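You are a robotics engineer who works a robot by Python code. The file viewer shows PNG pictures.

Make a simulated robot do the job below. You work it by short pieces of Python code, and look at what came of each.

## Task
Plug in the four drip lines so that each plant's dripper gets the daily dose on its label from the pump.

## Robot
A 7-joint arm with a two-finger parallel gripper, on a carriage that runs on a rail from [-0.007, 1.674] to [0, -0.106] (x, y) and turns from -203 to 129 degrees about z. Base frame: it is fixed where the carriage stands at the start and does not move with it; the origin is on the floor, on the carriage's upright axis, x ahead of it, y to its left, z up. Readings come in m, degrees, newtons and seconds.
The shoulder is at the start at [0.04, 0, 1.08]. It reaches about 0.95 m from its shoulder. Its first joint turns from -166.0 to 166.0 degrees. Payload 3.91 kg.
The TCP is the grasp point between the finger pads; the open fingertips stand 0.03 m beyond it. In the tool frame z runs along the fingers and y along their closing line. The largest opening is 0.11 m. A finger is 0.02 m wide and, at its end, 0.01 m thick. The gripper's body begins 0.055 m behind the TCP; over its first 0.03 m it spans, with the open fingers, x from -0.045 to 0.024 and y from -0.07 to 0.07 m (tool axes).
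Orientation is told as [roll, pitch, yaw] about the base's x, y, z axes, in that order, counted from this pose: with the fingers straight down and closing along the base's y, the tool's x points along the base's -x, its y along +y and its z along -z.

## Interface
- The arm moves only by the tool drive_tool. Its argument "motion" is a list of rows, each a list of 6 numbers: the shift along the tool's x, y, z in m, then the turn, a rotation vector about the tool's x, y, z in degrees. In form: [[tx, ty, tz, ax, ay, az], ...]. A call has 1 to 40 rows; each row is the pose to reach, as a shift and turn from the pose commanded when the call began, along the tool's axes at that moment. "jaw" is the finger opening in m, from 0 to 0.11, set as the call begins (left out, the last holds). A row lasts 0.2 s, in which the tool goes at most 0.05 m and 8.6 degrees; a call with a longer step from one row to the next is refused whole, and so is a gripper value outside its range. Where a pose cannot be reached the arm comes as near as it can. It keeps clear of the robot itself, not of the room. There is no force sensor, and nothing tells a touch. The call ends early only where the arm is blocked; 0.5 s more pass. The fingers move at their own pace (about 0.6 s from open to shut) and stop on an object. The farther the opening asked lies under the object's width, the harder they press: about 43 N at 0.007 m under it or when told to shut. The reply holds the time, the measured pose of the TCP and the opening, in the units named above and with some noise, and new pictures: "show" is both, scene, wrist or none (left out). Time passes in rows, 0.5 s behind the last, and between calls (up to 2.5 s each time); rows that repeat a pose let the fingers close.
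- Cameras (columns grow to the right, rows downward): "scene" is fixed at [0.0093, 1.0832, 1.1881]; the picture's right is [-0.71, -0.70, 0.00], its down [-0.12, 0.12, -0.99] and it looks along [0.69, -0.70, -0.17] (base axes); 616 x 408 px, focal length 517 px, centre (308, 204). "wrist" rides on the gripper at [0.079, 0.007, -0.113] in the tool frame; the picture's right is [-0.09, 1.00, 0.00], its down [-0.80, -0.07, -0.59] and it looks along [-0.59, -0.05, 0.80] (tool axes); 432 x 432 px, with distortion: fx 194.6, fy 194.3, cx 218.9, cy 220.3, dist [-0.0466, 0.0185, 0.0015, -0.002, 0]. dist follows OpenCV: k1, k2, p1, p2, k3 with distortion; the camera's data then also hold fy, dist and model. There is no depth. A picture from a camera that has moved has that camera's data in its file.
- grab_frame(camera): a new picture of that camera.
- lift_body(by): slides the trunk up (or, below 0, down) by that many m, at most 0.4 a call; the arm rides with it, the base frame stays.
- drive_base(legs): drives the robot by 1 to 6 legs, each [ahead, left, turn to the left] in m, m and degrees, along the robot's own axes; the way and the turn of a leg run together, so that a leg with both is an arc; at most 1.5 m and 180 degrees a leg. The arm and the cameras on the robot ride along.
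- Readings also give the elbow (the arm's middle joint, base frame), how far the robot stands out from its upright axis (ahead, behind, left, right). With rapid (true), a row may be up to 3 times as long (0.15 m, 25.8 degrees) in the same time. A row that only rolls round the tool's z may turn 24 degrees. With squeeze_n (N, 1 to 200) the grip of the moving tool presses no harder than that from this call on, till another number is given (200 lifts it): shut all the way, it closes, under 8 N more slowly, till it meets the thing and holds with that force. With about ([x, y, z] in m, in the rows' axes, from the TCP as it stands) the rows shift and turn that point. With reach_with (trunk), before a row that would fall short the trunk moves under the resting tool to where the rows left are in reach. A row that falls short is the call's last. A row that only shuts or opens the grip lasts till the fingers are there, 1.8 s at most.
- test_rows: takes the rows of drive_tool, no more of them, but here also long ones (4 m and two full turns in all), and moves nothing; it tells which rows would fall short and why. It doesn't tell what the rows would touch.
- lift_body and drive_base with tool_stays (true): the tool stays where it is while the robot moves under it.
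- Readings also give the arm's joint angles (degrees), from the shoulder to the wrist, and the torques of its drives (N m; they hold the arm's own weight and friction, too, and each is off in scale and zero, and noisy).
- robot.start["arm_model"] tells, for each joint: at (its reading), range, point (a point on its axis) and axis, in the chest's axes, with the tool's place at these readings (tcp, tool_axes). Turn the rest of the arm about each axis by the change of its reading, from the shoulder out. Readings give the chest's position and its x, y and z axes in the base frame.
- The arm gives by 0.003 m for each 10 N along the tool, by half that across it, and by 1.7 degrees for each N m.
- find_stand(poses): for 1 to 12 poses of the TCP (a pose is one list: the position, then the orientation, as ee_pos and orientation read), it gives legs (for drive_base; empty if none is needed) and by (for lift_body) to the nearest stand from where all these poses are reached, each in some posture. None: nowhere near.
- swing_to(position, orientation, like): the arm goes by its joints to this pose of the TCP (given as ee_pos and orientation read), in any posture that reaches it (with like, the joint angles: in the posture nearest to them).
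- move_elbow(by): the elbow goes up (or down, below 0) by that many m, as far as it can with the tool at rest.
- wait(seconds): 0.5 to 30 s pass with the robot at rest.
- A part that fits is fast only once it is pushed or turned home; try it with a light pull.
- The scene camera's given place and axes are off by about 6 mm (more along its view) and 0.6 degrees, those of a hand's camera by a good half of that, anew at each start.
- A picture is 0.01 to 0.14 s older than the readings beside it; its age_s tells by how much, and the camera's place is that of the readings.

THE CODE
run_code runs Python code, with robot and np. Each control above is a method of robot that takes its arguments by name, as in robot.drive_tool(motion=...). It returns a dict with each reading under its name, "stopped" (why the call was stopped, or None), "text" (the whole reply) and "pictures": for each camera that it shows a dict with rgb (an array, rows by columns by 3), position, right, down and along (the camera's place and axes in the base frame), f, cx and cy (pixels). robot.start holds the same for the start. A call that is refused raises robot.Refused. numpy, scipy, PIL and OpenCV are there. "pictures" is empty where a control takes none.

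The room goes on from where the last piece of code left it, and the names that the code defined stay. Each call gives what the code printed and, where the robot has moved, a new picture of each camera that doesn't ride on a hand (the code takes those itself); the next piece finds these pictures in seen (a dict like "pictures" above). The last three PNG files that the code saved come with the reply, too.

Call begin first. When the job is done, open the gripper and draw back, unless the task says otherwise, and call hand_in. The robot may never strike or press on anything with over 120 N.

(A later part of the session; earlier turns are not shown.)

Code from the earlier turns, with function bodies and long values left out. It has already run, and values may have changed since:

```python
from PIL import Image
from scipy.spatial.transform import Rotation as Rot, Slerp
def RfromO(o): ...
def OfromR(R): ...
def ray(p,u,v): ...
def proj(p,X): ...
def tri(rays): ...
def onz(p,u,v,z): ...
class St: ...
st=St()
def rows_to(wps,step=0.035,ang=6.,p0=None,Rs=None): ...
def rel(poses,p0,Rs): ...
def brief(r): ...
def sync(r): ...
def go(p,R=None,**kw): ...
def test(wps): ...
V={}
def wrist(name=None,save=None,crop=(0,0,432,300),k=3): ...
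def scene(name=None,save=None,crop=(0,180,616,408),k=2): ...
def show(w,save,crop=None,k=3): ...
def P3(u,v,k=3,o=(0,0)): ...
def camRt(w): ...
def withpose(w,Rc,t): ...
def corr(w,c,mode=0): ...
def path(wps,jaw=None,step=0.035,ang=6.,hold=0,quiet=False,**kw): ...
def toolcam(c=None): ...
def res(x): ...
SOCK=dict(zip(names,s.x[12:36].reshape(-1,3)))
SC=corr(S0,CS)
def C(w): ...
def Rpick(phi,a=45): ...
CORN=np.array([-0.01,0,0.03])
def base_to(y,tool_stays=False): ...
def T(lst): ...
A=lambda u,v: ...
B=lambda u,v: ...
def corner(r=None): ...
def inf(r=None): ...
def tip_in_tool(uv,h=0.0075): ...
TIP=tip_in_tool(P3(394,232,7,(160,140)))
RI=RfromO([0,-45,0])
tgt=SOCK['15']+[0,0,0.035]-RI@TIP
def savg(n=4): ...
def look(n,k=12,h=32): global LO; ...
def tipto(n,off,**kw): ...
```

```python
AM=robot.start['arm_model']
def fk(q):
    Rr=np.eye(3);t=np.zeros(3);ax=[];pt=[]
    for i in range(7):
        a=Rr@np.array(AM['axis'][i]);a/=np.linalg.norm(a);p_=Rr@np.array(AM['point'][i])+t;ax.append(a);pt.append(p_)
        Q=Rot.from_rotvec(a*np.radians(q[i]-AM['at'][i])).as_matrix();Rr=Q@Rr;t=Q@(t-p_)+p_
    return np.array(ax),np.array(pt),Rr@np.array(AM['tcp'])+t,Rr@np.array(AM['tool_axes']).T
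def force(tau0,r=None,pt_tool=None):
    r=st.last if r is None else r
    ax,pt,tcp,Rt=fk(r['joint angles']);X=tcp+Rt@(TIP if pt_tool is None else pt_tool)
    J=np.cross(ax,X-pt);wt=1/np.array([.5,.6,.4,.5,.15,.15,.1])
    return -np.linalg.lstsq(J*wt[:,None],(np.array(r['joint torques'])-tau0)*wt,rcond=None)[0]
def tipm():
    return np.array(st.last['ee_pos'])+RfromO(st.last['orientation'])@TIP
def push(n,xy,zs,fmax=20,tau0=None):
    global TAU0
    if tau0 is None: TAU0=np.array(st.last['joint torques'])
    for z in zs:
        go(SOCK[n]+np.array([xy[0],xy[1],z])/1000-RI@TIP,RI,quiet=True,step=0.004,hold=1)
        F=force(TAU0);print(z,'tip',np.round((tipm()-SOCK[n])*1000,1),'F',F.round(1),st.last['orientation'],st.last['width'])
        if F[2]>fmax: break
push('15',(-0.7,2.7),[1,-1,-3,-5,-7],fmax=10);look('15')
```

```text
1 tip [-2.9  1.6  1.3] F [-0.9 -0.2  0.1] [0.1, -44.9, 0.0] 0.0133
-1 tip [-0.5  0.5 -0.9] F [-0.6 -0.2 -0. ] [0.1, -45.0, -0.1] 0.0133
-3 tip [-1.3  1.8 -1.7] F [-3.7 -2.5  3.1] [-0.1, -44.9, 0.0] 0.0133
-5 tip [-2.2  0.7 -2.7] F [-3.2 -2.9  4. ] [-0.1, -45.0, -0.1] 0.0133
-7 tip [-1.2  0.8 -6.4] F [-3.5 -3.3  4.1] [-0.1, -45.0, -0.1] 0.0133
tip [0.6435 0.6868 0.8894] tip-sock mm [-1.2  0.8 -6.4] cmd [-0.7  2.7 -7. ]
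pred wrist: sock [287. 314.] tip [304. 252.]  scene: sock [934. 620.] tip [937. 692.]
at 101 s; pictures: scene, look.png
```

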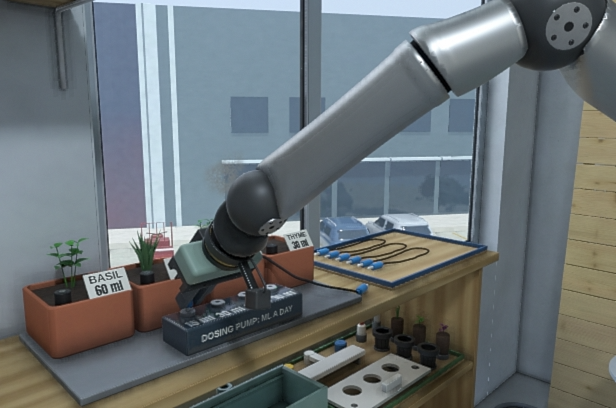

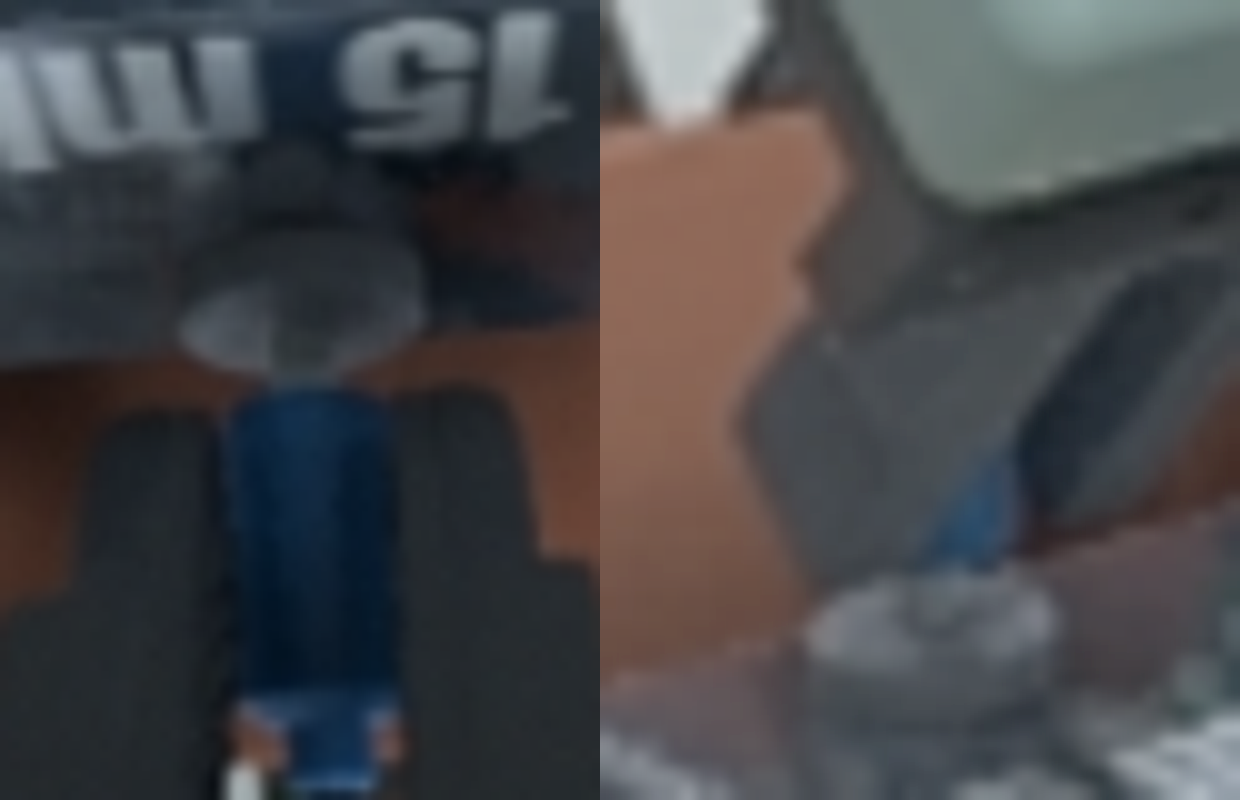

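```python
push('15',(-1.3,1.9),[-9,-11,-13,-15,-17,-19],fmax=22,tau0=1);look('15')
```

```text
-9 tip [-2.   1.2 -7. ] F [ 1.2 -1.9  5.2] [0.0, -45.3, -0.1] 0.0133
-11 tip [-1.1  0.9 -8.2] F [ 1.3 -1.9  7.2] [0.0, -45.3, -0.1] 0.0133
off by [ 0.0003 -0.0011  0.0049]
-13 tip [-0.6  0.9 -7.9] F [ 0.8 -0.9  8.2] [0.2, -45.5, -0.2] 0.0133
off by [-0.0007 -0.0017  0.0064]
-15 tip [-1.6  0.3 -8.4] F [ 0.3 -0.7 10.9] [0.3, -45.5, -0.3] 0.0133
off by [-0.0009 -0.0009  0.0053]
-17 tip [ -1.8   1.  -11.5] F [ 0.7 -0.4  8. ] [0.1, -45.4, -0.2] 0.0133
off by [-0.0009 -0.0009  0.0071]
-19 tip [ -1.7   1.1 -11.6] F [ 0.8 -0.8 10.3] [0.2, -45.6, -0.3] 0.0133
tip [0.643  0.6871 0.8841] tip-sock mm [ -1.7   1.1 -11.6] cmd [ -1.3   1.9 -19. ]
pred wrist: sock [316. 388.] tip [304. 252.]  scene: sock [934. 620.] tip [939. 749.]
at 104 s; pictures: scene, look.png
```

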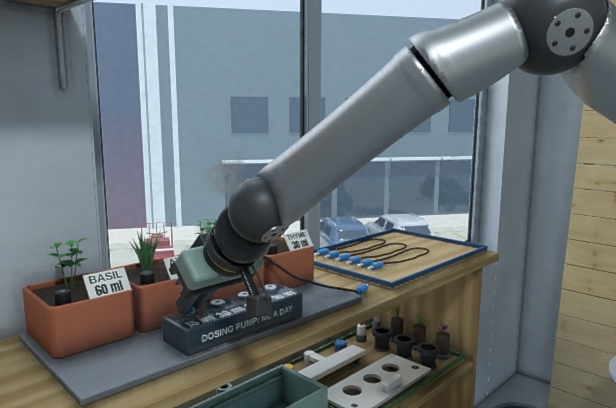

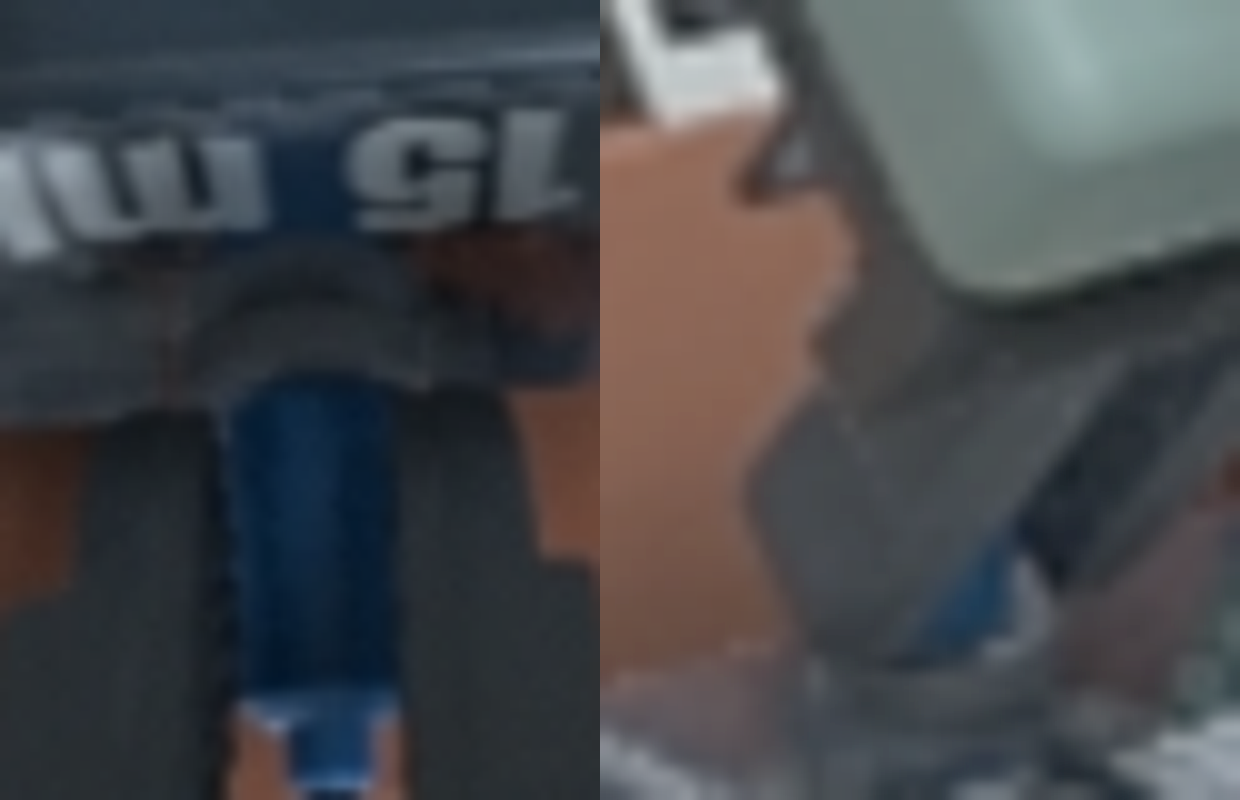

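```python
def path(wps,jaw=None,step=0.035,ang=6.,hold=0,quiet=False,**kw):
    poses=rows_to(wps,step,ang); poses+= [poses[-1]]*hold
    while poses:
        ch,poses=poses[:40],poses[40:]
        a=dict(motion=rel(ch,st.p,st.R),**kw)
        if jaw is not None: a['jaw']=jaw
        r=robot.drive_tool(**a); st.last=r
        if r['stopped'] or 'out of reach' in r['text'] or 'short' in r['text']:
            print('STOPPED',r['text']); sync(r); raise RuntimeError('stopped')
        st.p,st.R=ch[-1]
    e=np.linalg.norm(np.array(r['ee_pos'])-st.p)
    if not quiet:
        brief(r)
        if e>0.005: print('off by',np.array(r['ee_pos'])-st.p)
    return r
push('15',(-1.3,1.7),[-21,-23,-17,-12,-10,-8.5],fmax=25,tau0=1);look('15')
```

```text
-21 tip [ -1.8   1.1 -11.7] F [ 1.2 -1.  13.8] [0.3, -45.7, -0.3] 0.0133
-23 tip [ -1.6   1.2 -11.7] F [ 3.3  0.1 17.4] [0.5, -46.1, -0.2] 0.0133
-17 tip [ -1.8   1.1 -11.8] F [ 1.3 -0.3  6.9] [0.0, -45.5, -0.1] 0.0133
-12 tip [ -1.9   1.1 -11.6] F [ 2.9  2.1 -2.6] [0.1, -45.1, 0.0] 0.0133
-10 tip [ -1.9   1.1 -11.6] F [-1.   0.1 -6.3] [0.0, -44.7, 0.0] 0.0133
-8.5 tip [ -2.3   0.6 -11.2] F [-4.4 -0.9 -8.4] [0.0, -44.6, 0.0] 0.0133
tip [0.6424 0.6867 0.8845] tip-sock mm [ -2.3   0.6 -11.2] cmd [-1.3  1.7 -8.5]
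pred wrist: sock [308. 360.] tip [304. 252.]  scene: sock [934. 620.] tip [947. 744.]
at 108 s; pictures: scene, look.png
```

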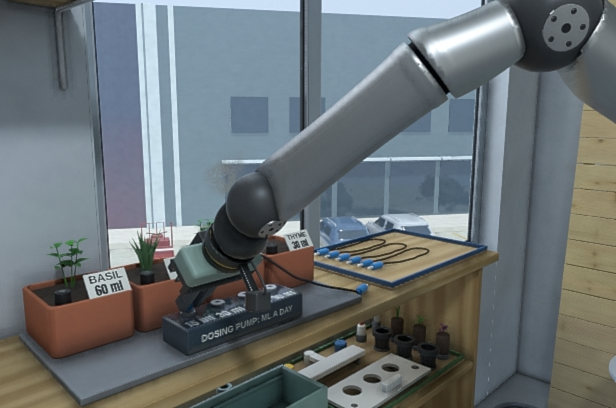

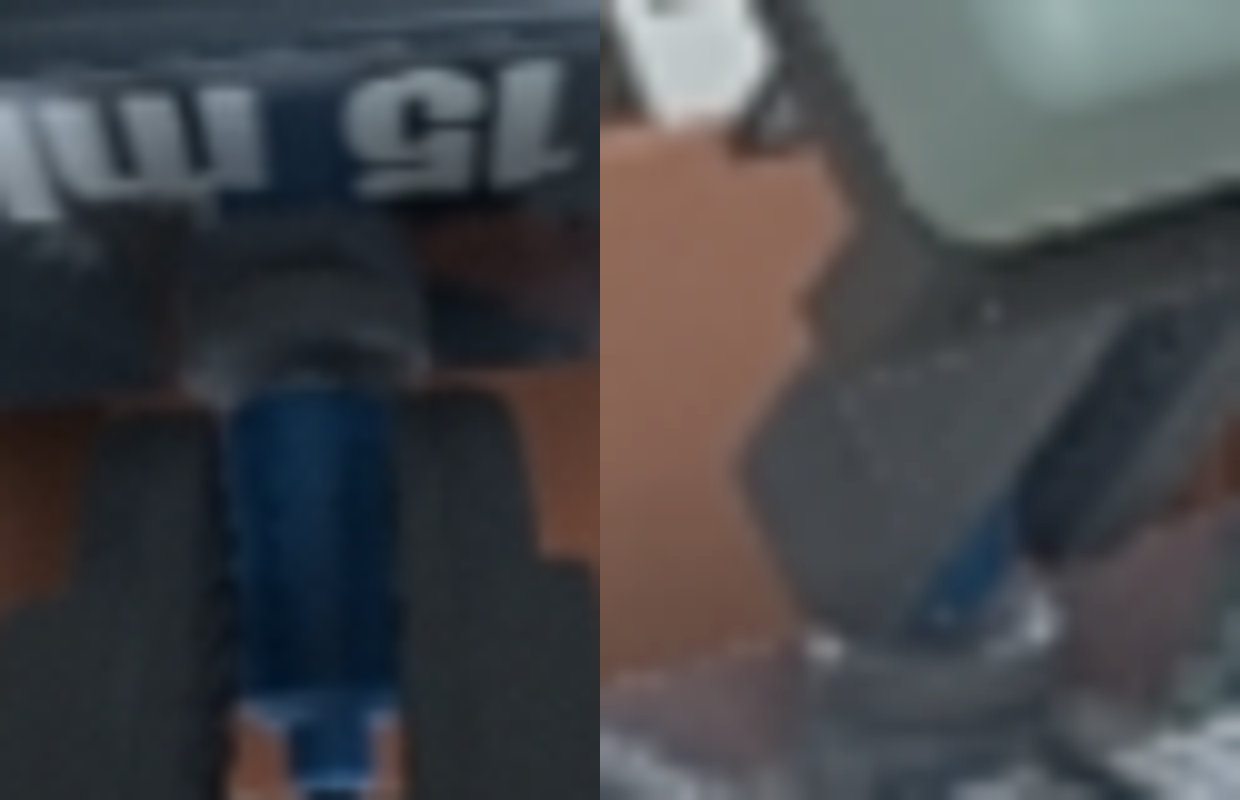

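```python
push('15',(-1.3,1.7),[-14,-19,-13],fmax=25,tau0=1)
go(st.p,RI,jaw=0.028,hold=2)
go(st.p+np.array([-0.05,0,0.03]),RI,step=0.012)
wrist('w','a.png');scene('s','b.png',(130,180,450,380),4)
```

```text
-14 tip [ -2.4   0.6 -11.1] F [-0.2  2.6  2.5] [0.4, -45.1, -0.2] 0.0133
-19 tip [ -1.1   1.2 -11.5] F [0.5 2.6 7.3] [0.5, -45.5, -0.3] 0.0133
-13 tip [ -1.2   1.2 -11.6] F [-1.   2.2 -2. ] [0.2, -44.8, -0.2] 0.0133
t 110.8 pos [0.6236, 0.6856, 0.9289] ori [-0.3, -45.2, 0.2] w 0.0282 q [-58.5, 54.4, -22.9, 79.6, -41.8, 22.3, 85.5] stop None
t 112.3 pos [0.5733, 0.6861, 0.9574] ori [-0.3, -45.3, 0.2] w 0.0282 q [-65.8, 48.1, -26.7, 88.6, -42.8, 22.4, 89.1] stop None
at 112 s; pictures: scene, a.png, b.png
```

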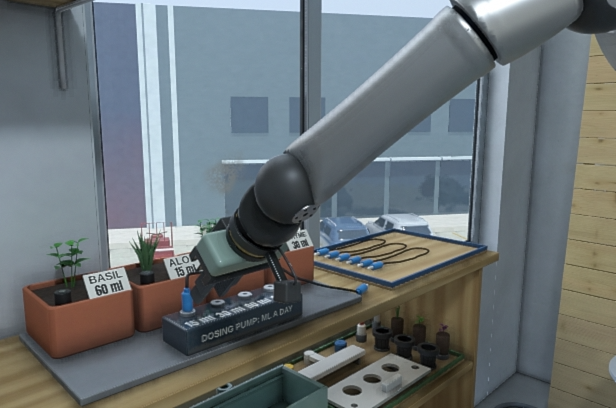

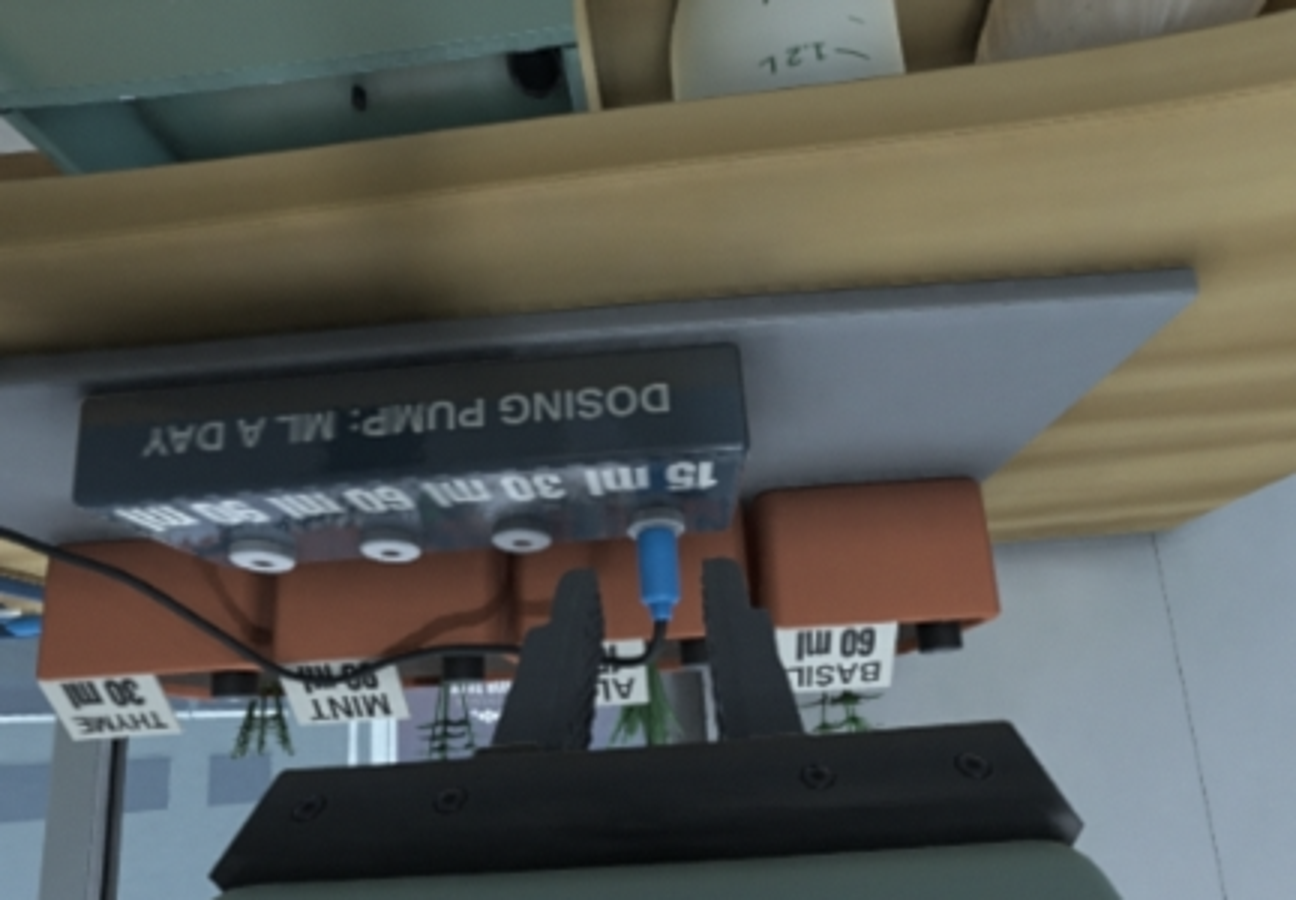

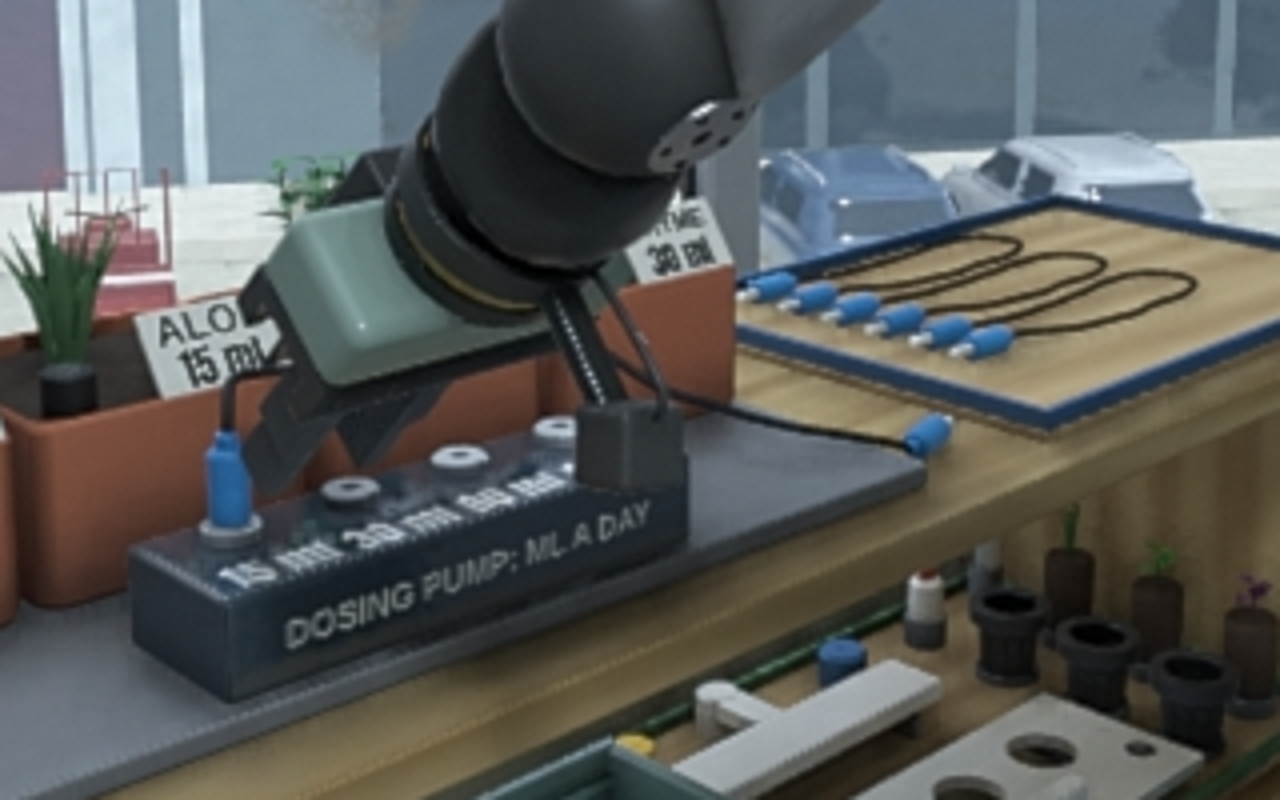

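```python
path([([0.56,0.66,1.06],RI),([0.60,0.40,1.02],RfromO([0,0,20]))],hold=1)
wrist('a1','a.png')
R=Rpick(-90,30);path([(np.array([0.595,0.34,0.93])-R@CORN,R)],hold=1,jaw=0.05)
wrist('a2','b.png')
```

```text
t 115.3 pos [0.5982, 0.3996, 1.0197] ori [0.1, -0.3, 20.1] w 0.0282 q [-8.0, 34.9, 9.6, 85.2, -6.2, 60.1, -0.9] stop None
t 118.4 pos [0.594, 0.3446, 0.962] ori [-0.1, 30.0, 90.2] w 0.05 q [-10.8, 43.0, 12.4, 86.5, -39.4, 68.8, -48.6] stop None
at 118 s; pictures: scene, a.png, b.png
```

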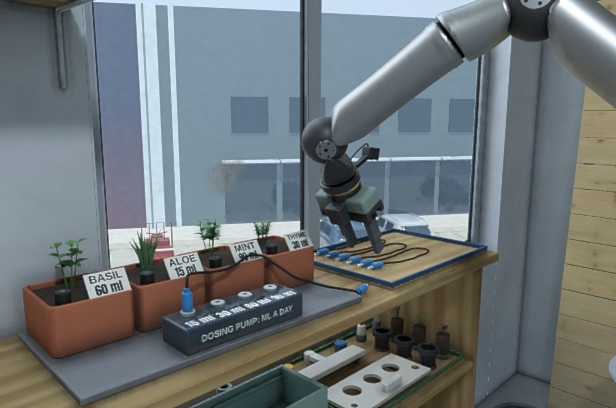

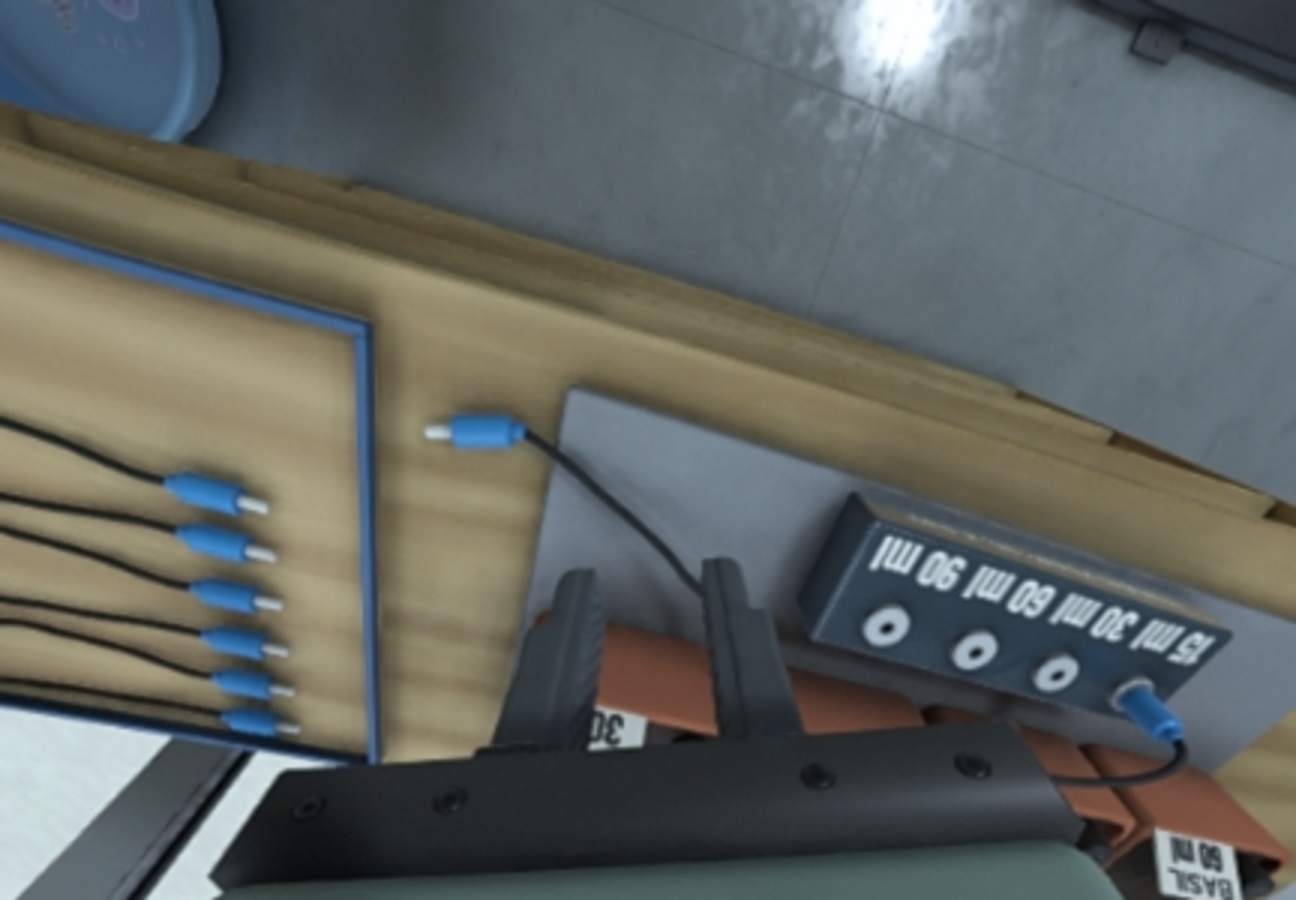

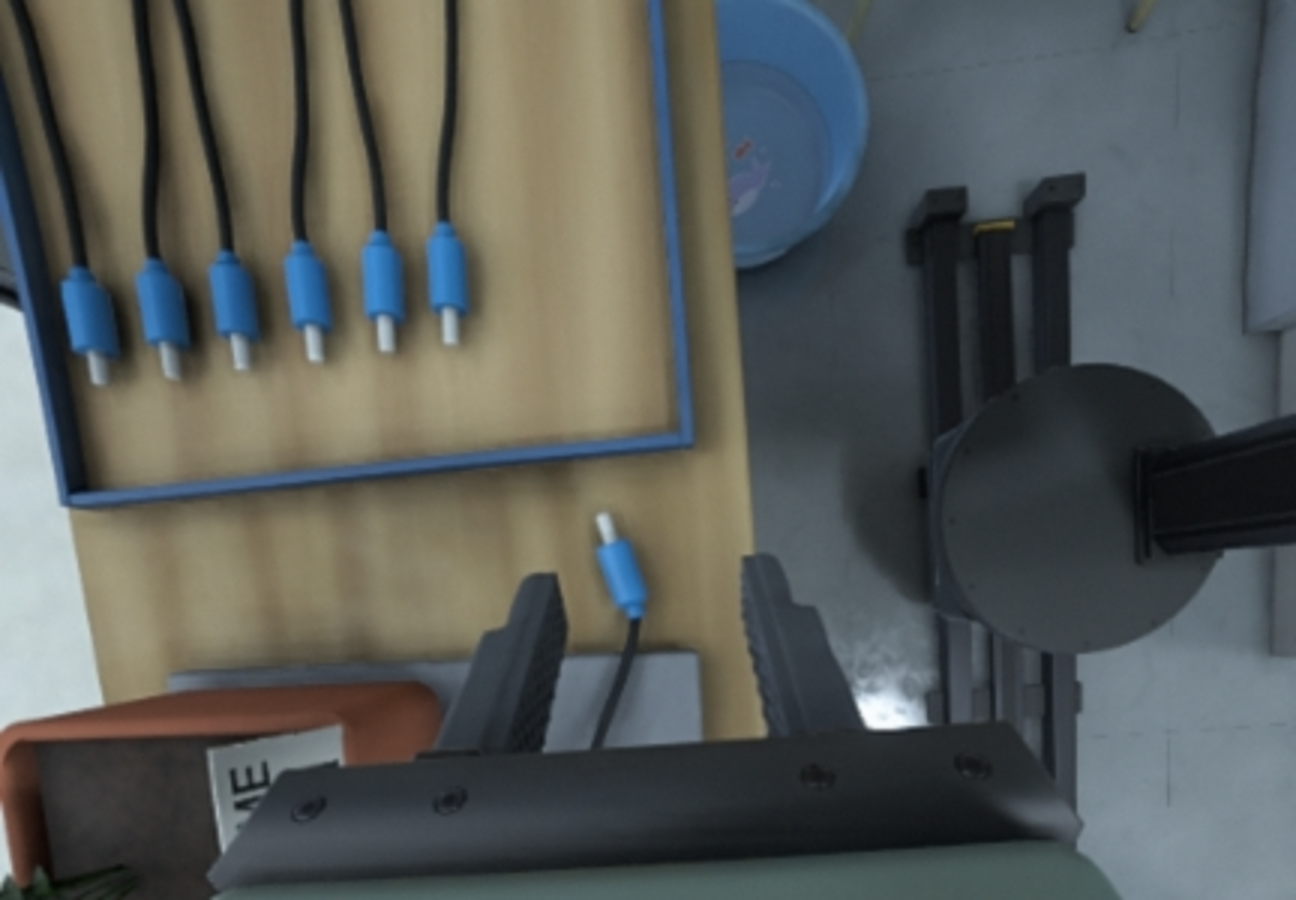

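```python
def plugpose(w,tip,rear,z=0.8545):
    a=onz(C(w),*tip,z);b=onz(C(w),*rear,z);d=a-b
    phi=np.degrees(np.arctan2(d[1],d[0]));print('tip',a,'len',np.linalg.norm(d),'phi',phi);return a,phi
print(T([('a1',P3(426,432)),('a2',P3(602,514))]),T([('a1',P3(524,433)),('a2',P3(635,614))]))
plugpose(V['a1'],P3(426,432),P3(524,433))
a,phi=plugpose(V['a2'],P3(602,514),P3(635,614))
def over(a,phi,z,tilt=45,back=0.0305,jaw=None,step=0.02,hold=2):
    R=Rpick(phi,tilt);d=np.array([np.cos(np.radians(phi)),np.sin(np.radians(phi)),0])
    c=a-d*back;c[2]=z
    go(c-R@CORN,R,jaw=jaw,step=step,hold=hold,quiet=True);inf()
over(a,phi,0.875,jaw=0.032)
w=wrist('a3');show(w,'a.png',(160,140,280,260),7);scene('s','b.png',(200,130,450,330),4)
```

```text
(array([0.6195, 0.2909, 0.8401]), array([0.1, 0.1])) (array([0.6091, 0.3368, 0.8368]), array([0.4, 0.4]))
tip [0.6146 0.2953 0.8545] len 0.04564570303145976 phi -76.46799440912392
tip [0.6176 0.293  0.8545] len 0.044321846706789646 phi -76.54764510640045
corner [0.6122 0.3211 0.8758] dev mm [ 1.7 -1.4  0.7] ori [-0.2, 45.2, 103.0] w 0.0323 tau [1.11, -18.32, 0.14, -8.83, -0.8, 0.7, 0.15]
at 120 s; pictures: scene, a.png, b.png
```

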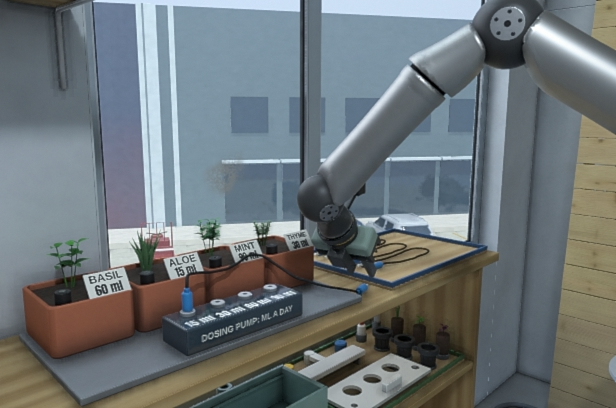

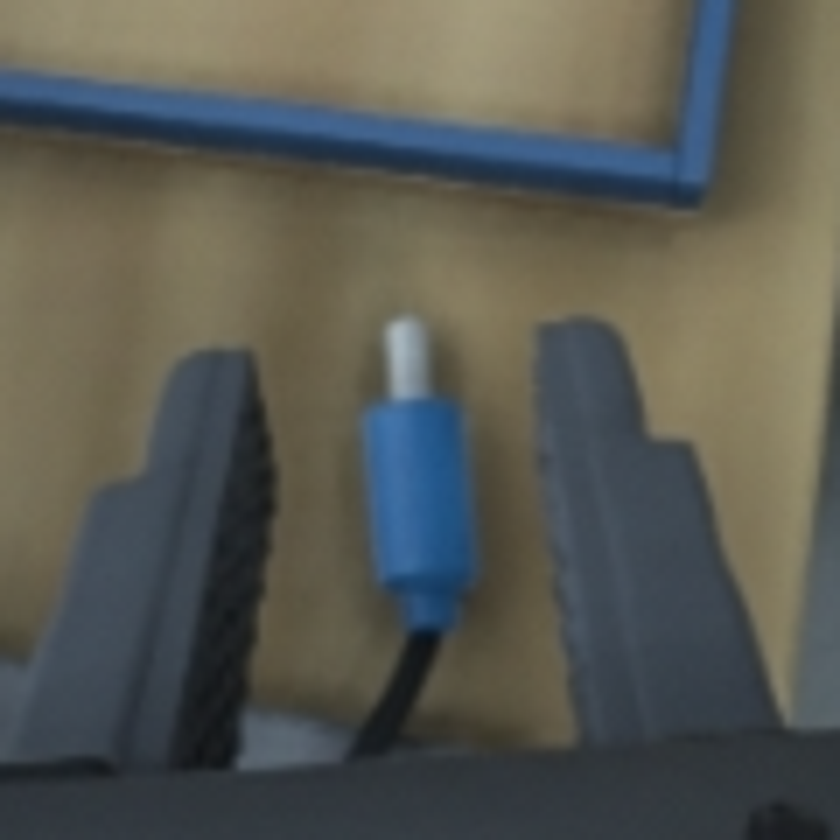

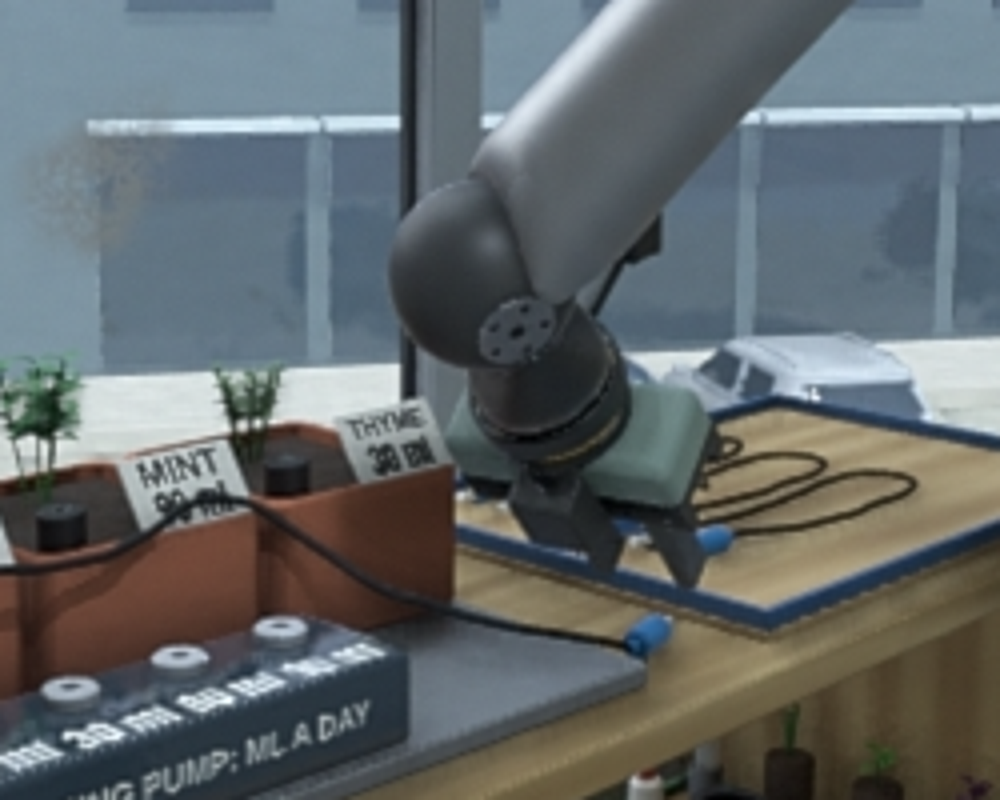

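```python
Z=lambda u,v:P3(u,v,7,(160,140))
for z in (0.8545,0.848,0.842): plugpose(V['a3'],Z(406,318),Z(432,625),z)
plugpose(V['t5'],Z(410,286),Z(432,620),0.8545)
print(T([('a1',P3(426,432)),('a2',P3(602,514)),('a3',Z(406,318))]),T([('a1',P3(524,433)),('a2',P3(635,614)),('a3',Z(432,625))]))
print(tri([ray(C(V['a3']),*Z(420,490)),ray(SC,*P3(651,634,4,(200,130)))]))
```

```text
tip [0.6174 0.2936 0.8545] len 0.0452607431217078 phi -76.10293595379358
tip [0.6183 0.2914 0.848 ] len 0.04680970195762242 phi -76.10293595379356
tip [0.619  0.2894 0.842 ] len 0.048239510113851226 phi -76.10293595379355
tip [0.6371 0.2182 0.8545] len 0.046740184056410054 phi 89.61105887274579
(array([0.6188, 0.2912, 0.8437]), array([0.9, 0.3, 1.1])) (array([0.6083, 0.3367, 0.8397]), array([0.9, 0.4, 0.9]))
(array([0.6113, 0.3164, 0.8462]), [0.0010176181572668181, 0.001017618157266928])
at 120 s; pictures: none, as the robot has not moved
```

```python
def feel(a,phi,z0,z1,tilt=45,back=0.0305,dz=0.0015,fm=4.):
    R=Rpick(phi,tilt);d=np.array([np.cos(np.radians(phi)),np.sin(np.radians(phi)),0]);c=a-d*back
    c[2]=z0;go(c-R@CORN,R,step=0.008,hold=1,quiet=True);t0=np.array(st.last['joint torques'])
    z=z0
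    while z>z1:
        z-=dz;c[2]=z;go(c-R@CORN,R,step=0.008,hold=1,quiet=True);F=force(t0,pt_tool=CORN)
        print(round(z,4),corner(),F.round(1))
        if F[2]>fm: break
    return z,F[2]
a,phi=plugpose(V['a3'],Z(406,318),Z(432,625),0.847)
z,f=feel(a,phi,0.848,0.833)
w=wrist('a4');show(w,'a.png',(160,140,280,260),7)
```

```text
tip [0.6184 0.2911 0.847 ] len 0.04704800331699387 phi -76.10293595379362
0.8465 [0.613  0.3189 0.8467] [ 0.2  0.  -0.4]
0.845 [0.6134 0.3192 0.8449] [ 0.  -0.2 -0.8]
0.8435 [0.6113 0.3184 0.8439] [ 0.6 -0.  -0.7]
0.842 [0.6107 0.3179 0.8429] [ 0.3 -0.  -0.5]
0.8405 [0.6116 0.3179 0.841 ] [ 0.4 -0.3 -0.9]
0.839 [0.6116 0.318  0.8407] [ 0.6 -0.2  0.6]
0.8375 [0.6117 0.318  0.8406] [ 0.3 -0.7  4.6]
at 125 s; pictures: scene, a.png
```

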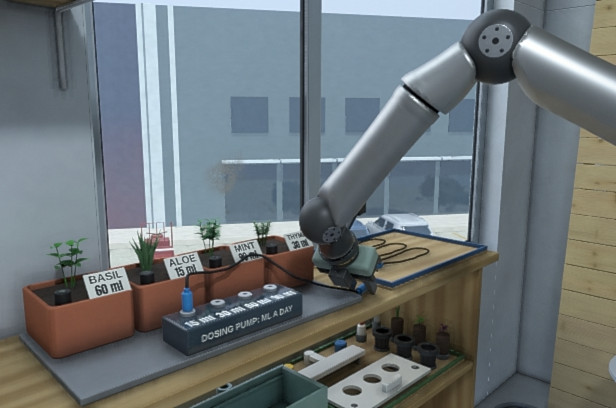

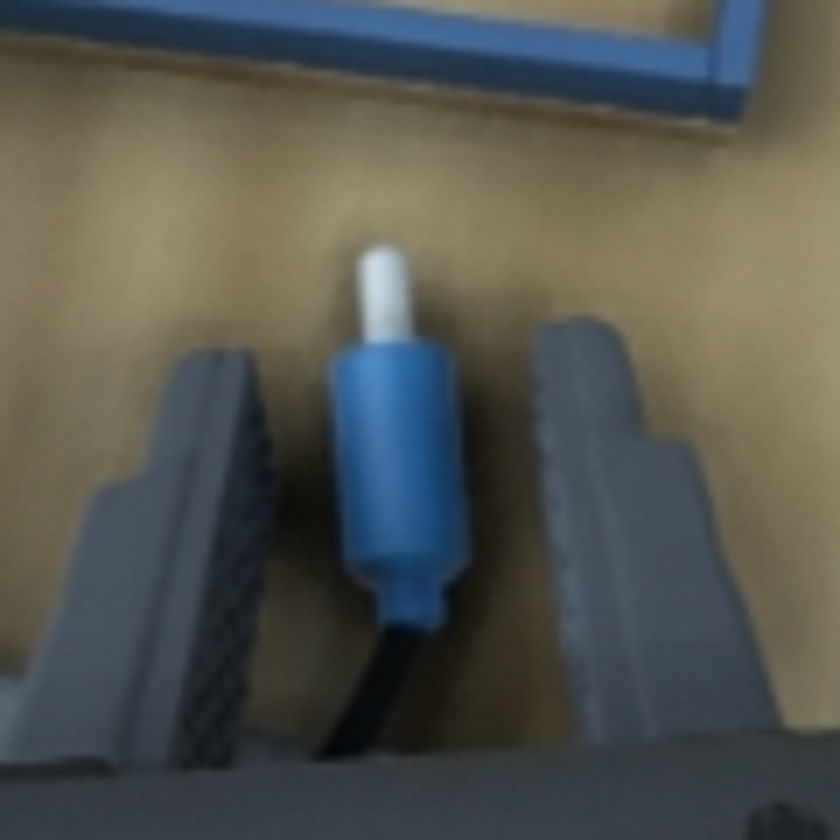

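```python
over(a,phi,0.8412,back=0.0305,step=0.005,hold=0)
over(a,phi,0.8412,back=0.0328,step=0.005,hold=1)
go(st.p,st.R,jaw=0.0,hold=4,quiet=True);inf()
w=wrist('g1');show(w,'a.png',(160,140,280,260),7)
go(st.p+[0,0.02,0.06],st.R,step=0.015,quiet=True);inf()
w=wrist('g2');show(w,'b.png',(160,140,280,260),7)
```

```text
corner [0.6105 0.3189 0.8402] dev mm [-0.7 -1.7 -1.1] ori [-0.2, 45.2, 103.6] w 0.0325 tau [1.1, -18.72, 0.09, -8.57, -0.8, 0.75, 0.16]
corner [0.6107 0.3193 0.8399] dev mm [ 0.1 -3.6 -1.4] ori [-0.3, 45.2, 103.5] w 0.0325 tau [0.7, -18.75, -0.35, -8.61, -0.87, 0.91, 0.15]
corner [0.6107 0.3192 0.8399] dev mm [ 0.1 -3.7 -1.4] ori [-0.3, 45.2, 103.5] w 0.0132 tau [0.93, -18.41, -0.39, -8.97, -0.84, 0.86, 0.13]
corner [0.6112 0.3419 0.9005] dev mm [ 0.6 -1.  -0.8] ori [-0.3, 45.2, 103.5] w 0.0132 tau [0.77, -18.39, 0.17, -10.02, -0.83, 0.96, 0.07]
at 128 s; pictures: scene, a.png, b.png
```

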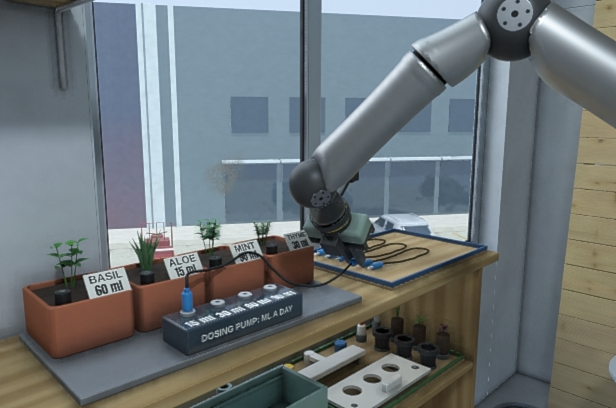

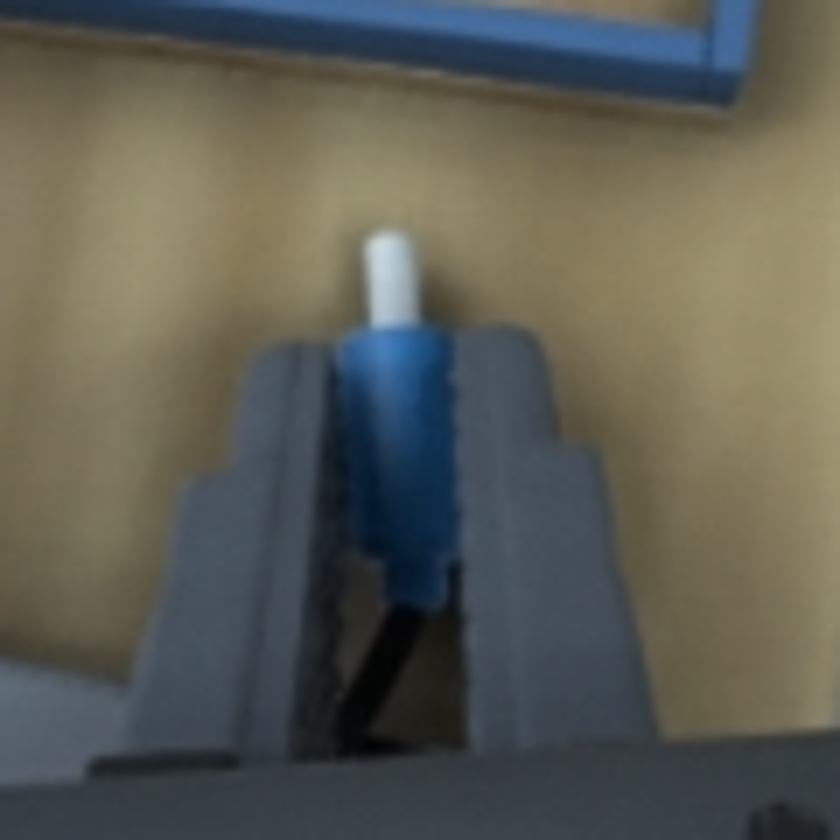

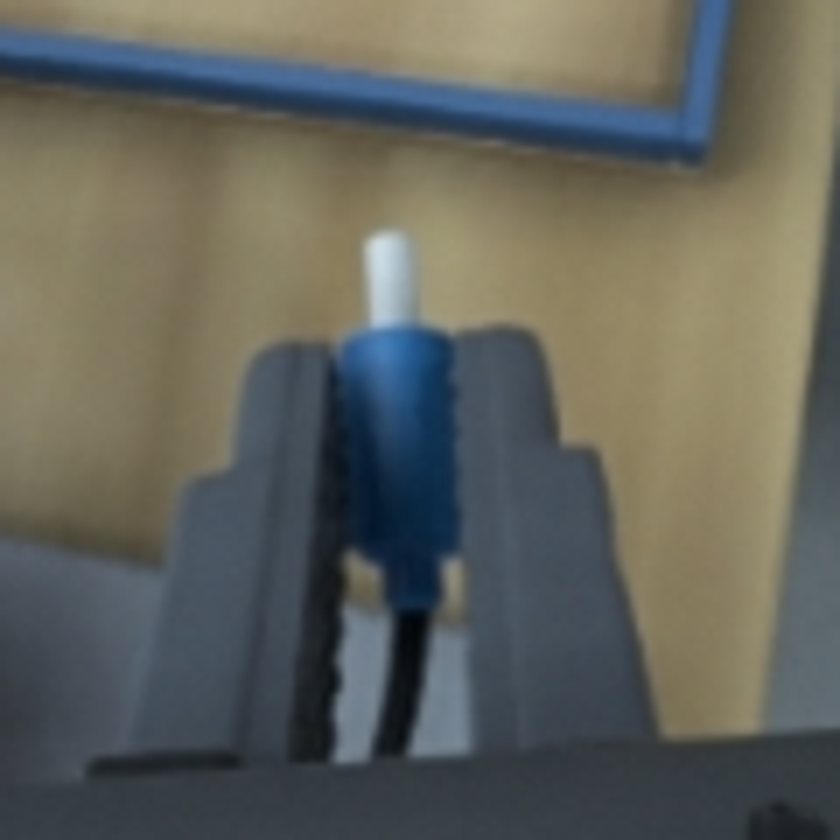

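```python
TIP=tip_in_tool(Z(389,233));print(TIP)
path([([0.60,0.40,1.03],st.R),([0.57,0.45,1.06],RfromO([0,0,80])),([0.53,0.50,1.06],RI)],step=0.02,ang=5)
scene('s','a.png',(100,100,420,360),3)
base_to(0.50)
scene('s','b.png',(0,100,400,400),3)
```

```text
[ 0.0168 -0.0003  0.0461]
t 135.9 pos [0.5287, 0.4974, 1.0594] ori [-0.2, -45.1, 0.2] w 0.0132 q [-72.7, 21.5, -44.0, 118.8, -53.7, 12.2, 85.6] stop None
t 137.8 pos [0.5283, 0.7503, 1.0602] ori [-0.2, -45.1, 0.1] w 0.0132 q [-72.4, 21.3, -43.8, 118.8, -53.6, 12.3, 85.3] stop None
[-0.0, 0.5056, 0.0] [-0.0028, 0.5037, 1.0793]
at 138 s; pictures: scene, a.png, b.png
```

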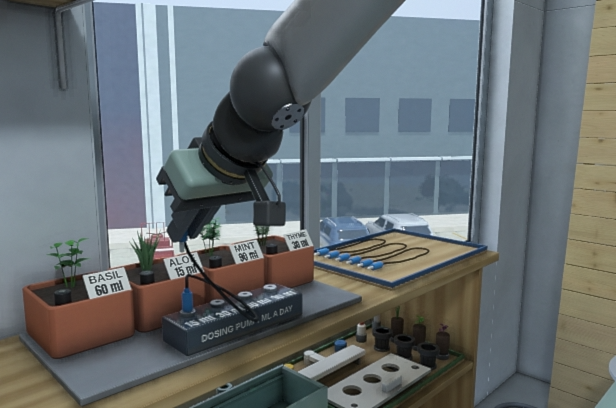

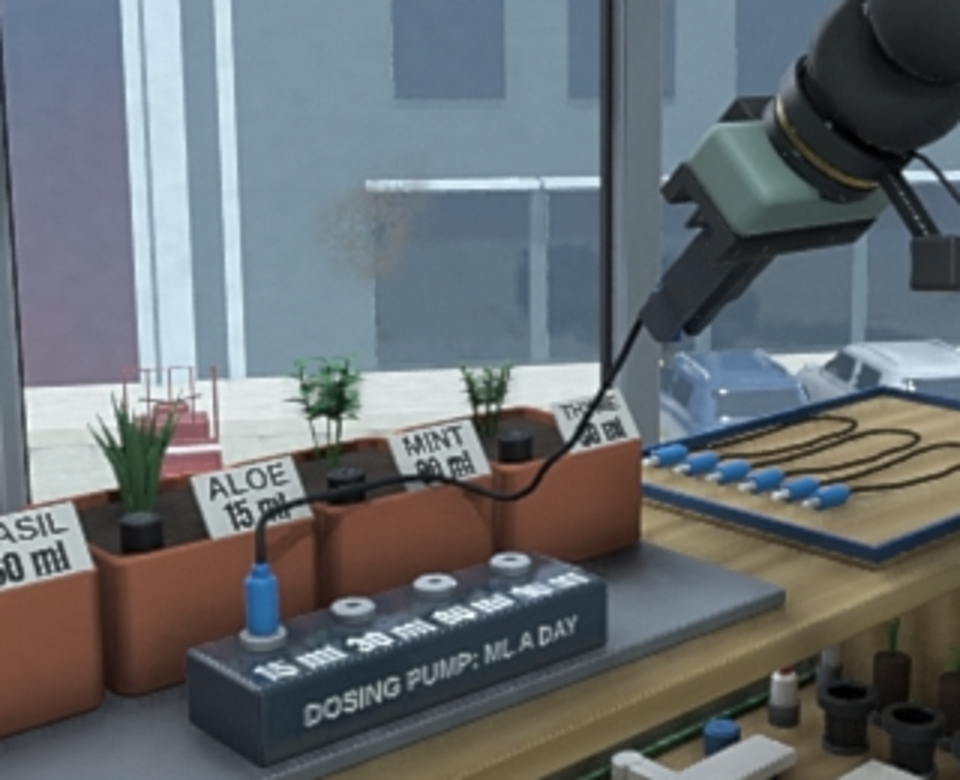

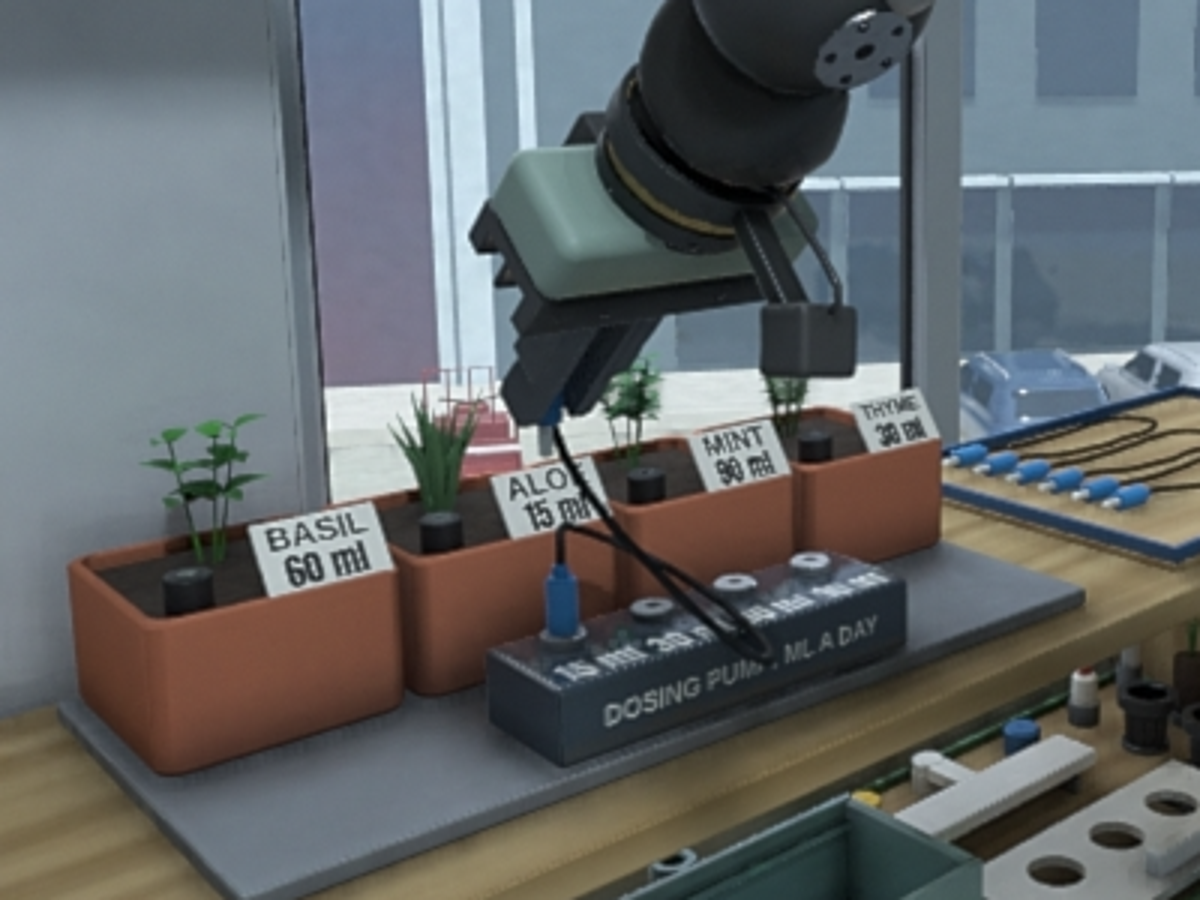

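```python
path([([0.54,0.90,1.05],RI),([0.60,0.99,1.02],RI)],step=0.02)
scene('s','a.png',(0,100,400,400),3);wrist('w','b.png')
```

```text
t 141.1 pos [0.5996, 0.9887, 1.0194] ori [-0.2, -45.1, 0.1] w 0.0132 q [-60.7, 49.4, -20.6, 71.5, -32.6, 35.1, 73.9] stop None
at 141 s; pictures: scene, a.png, b.png
```

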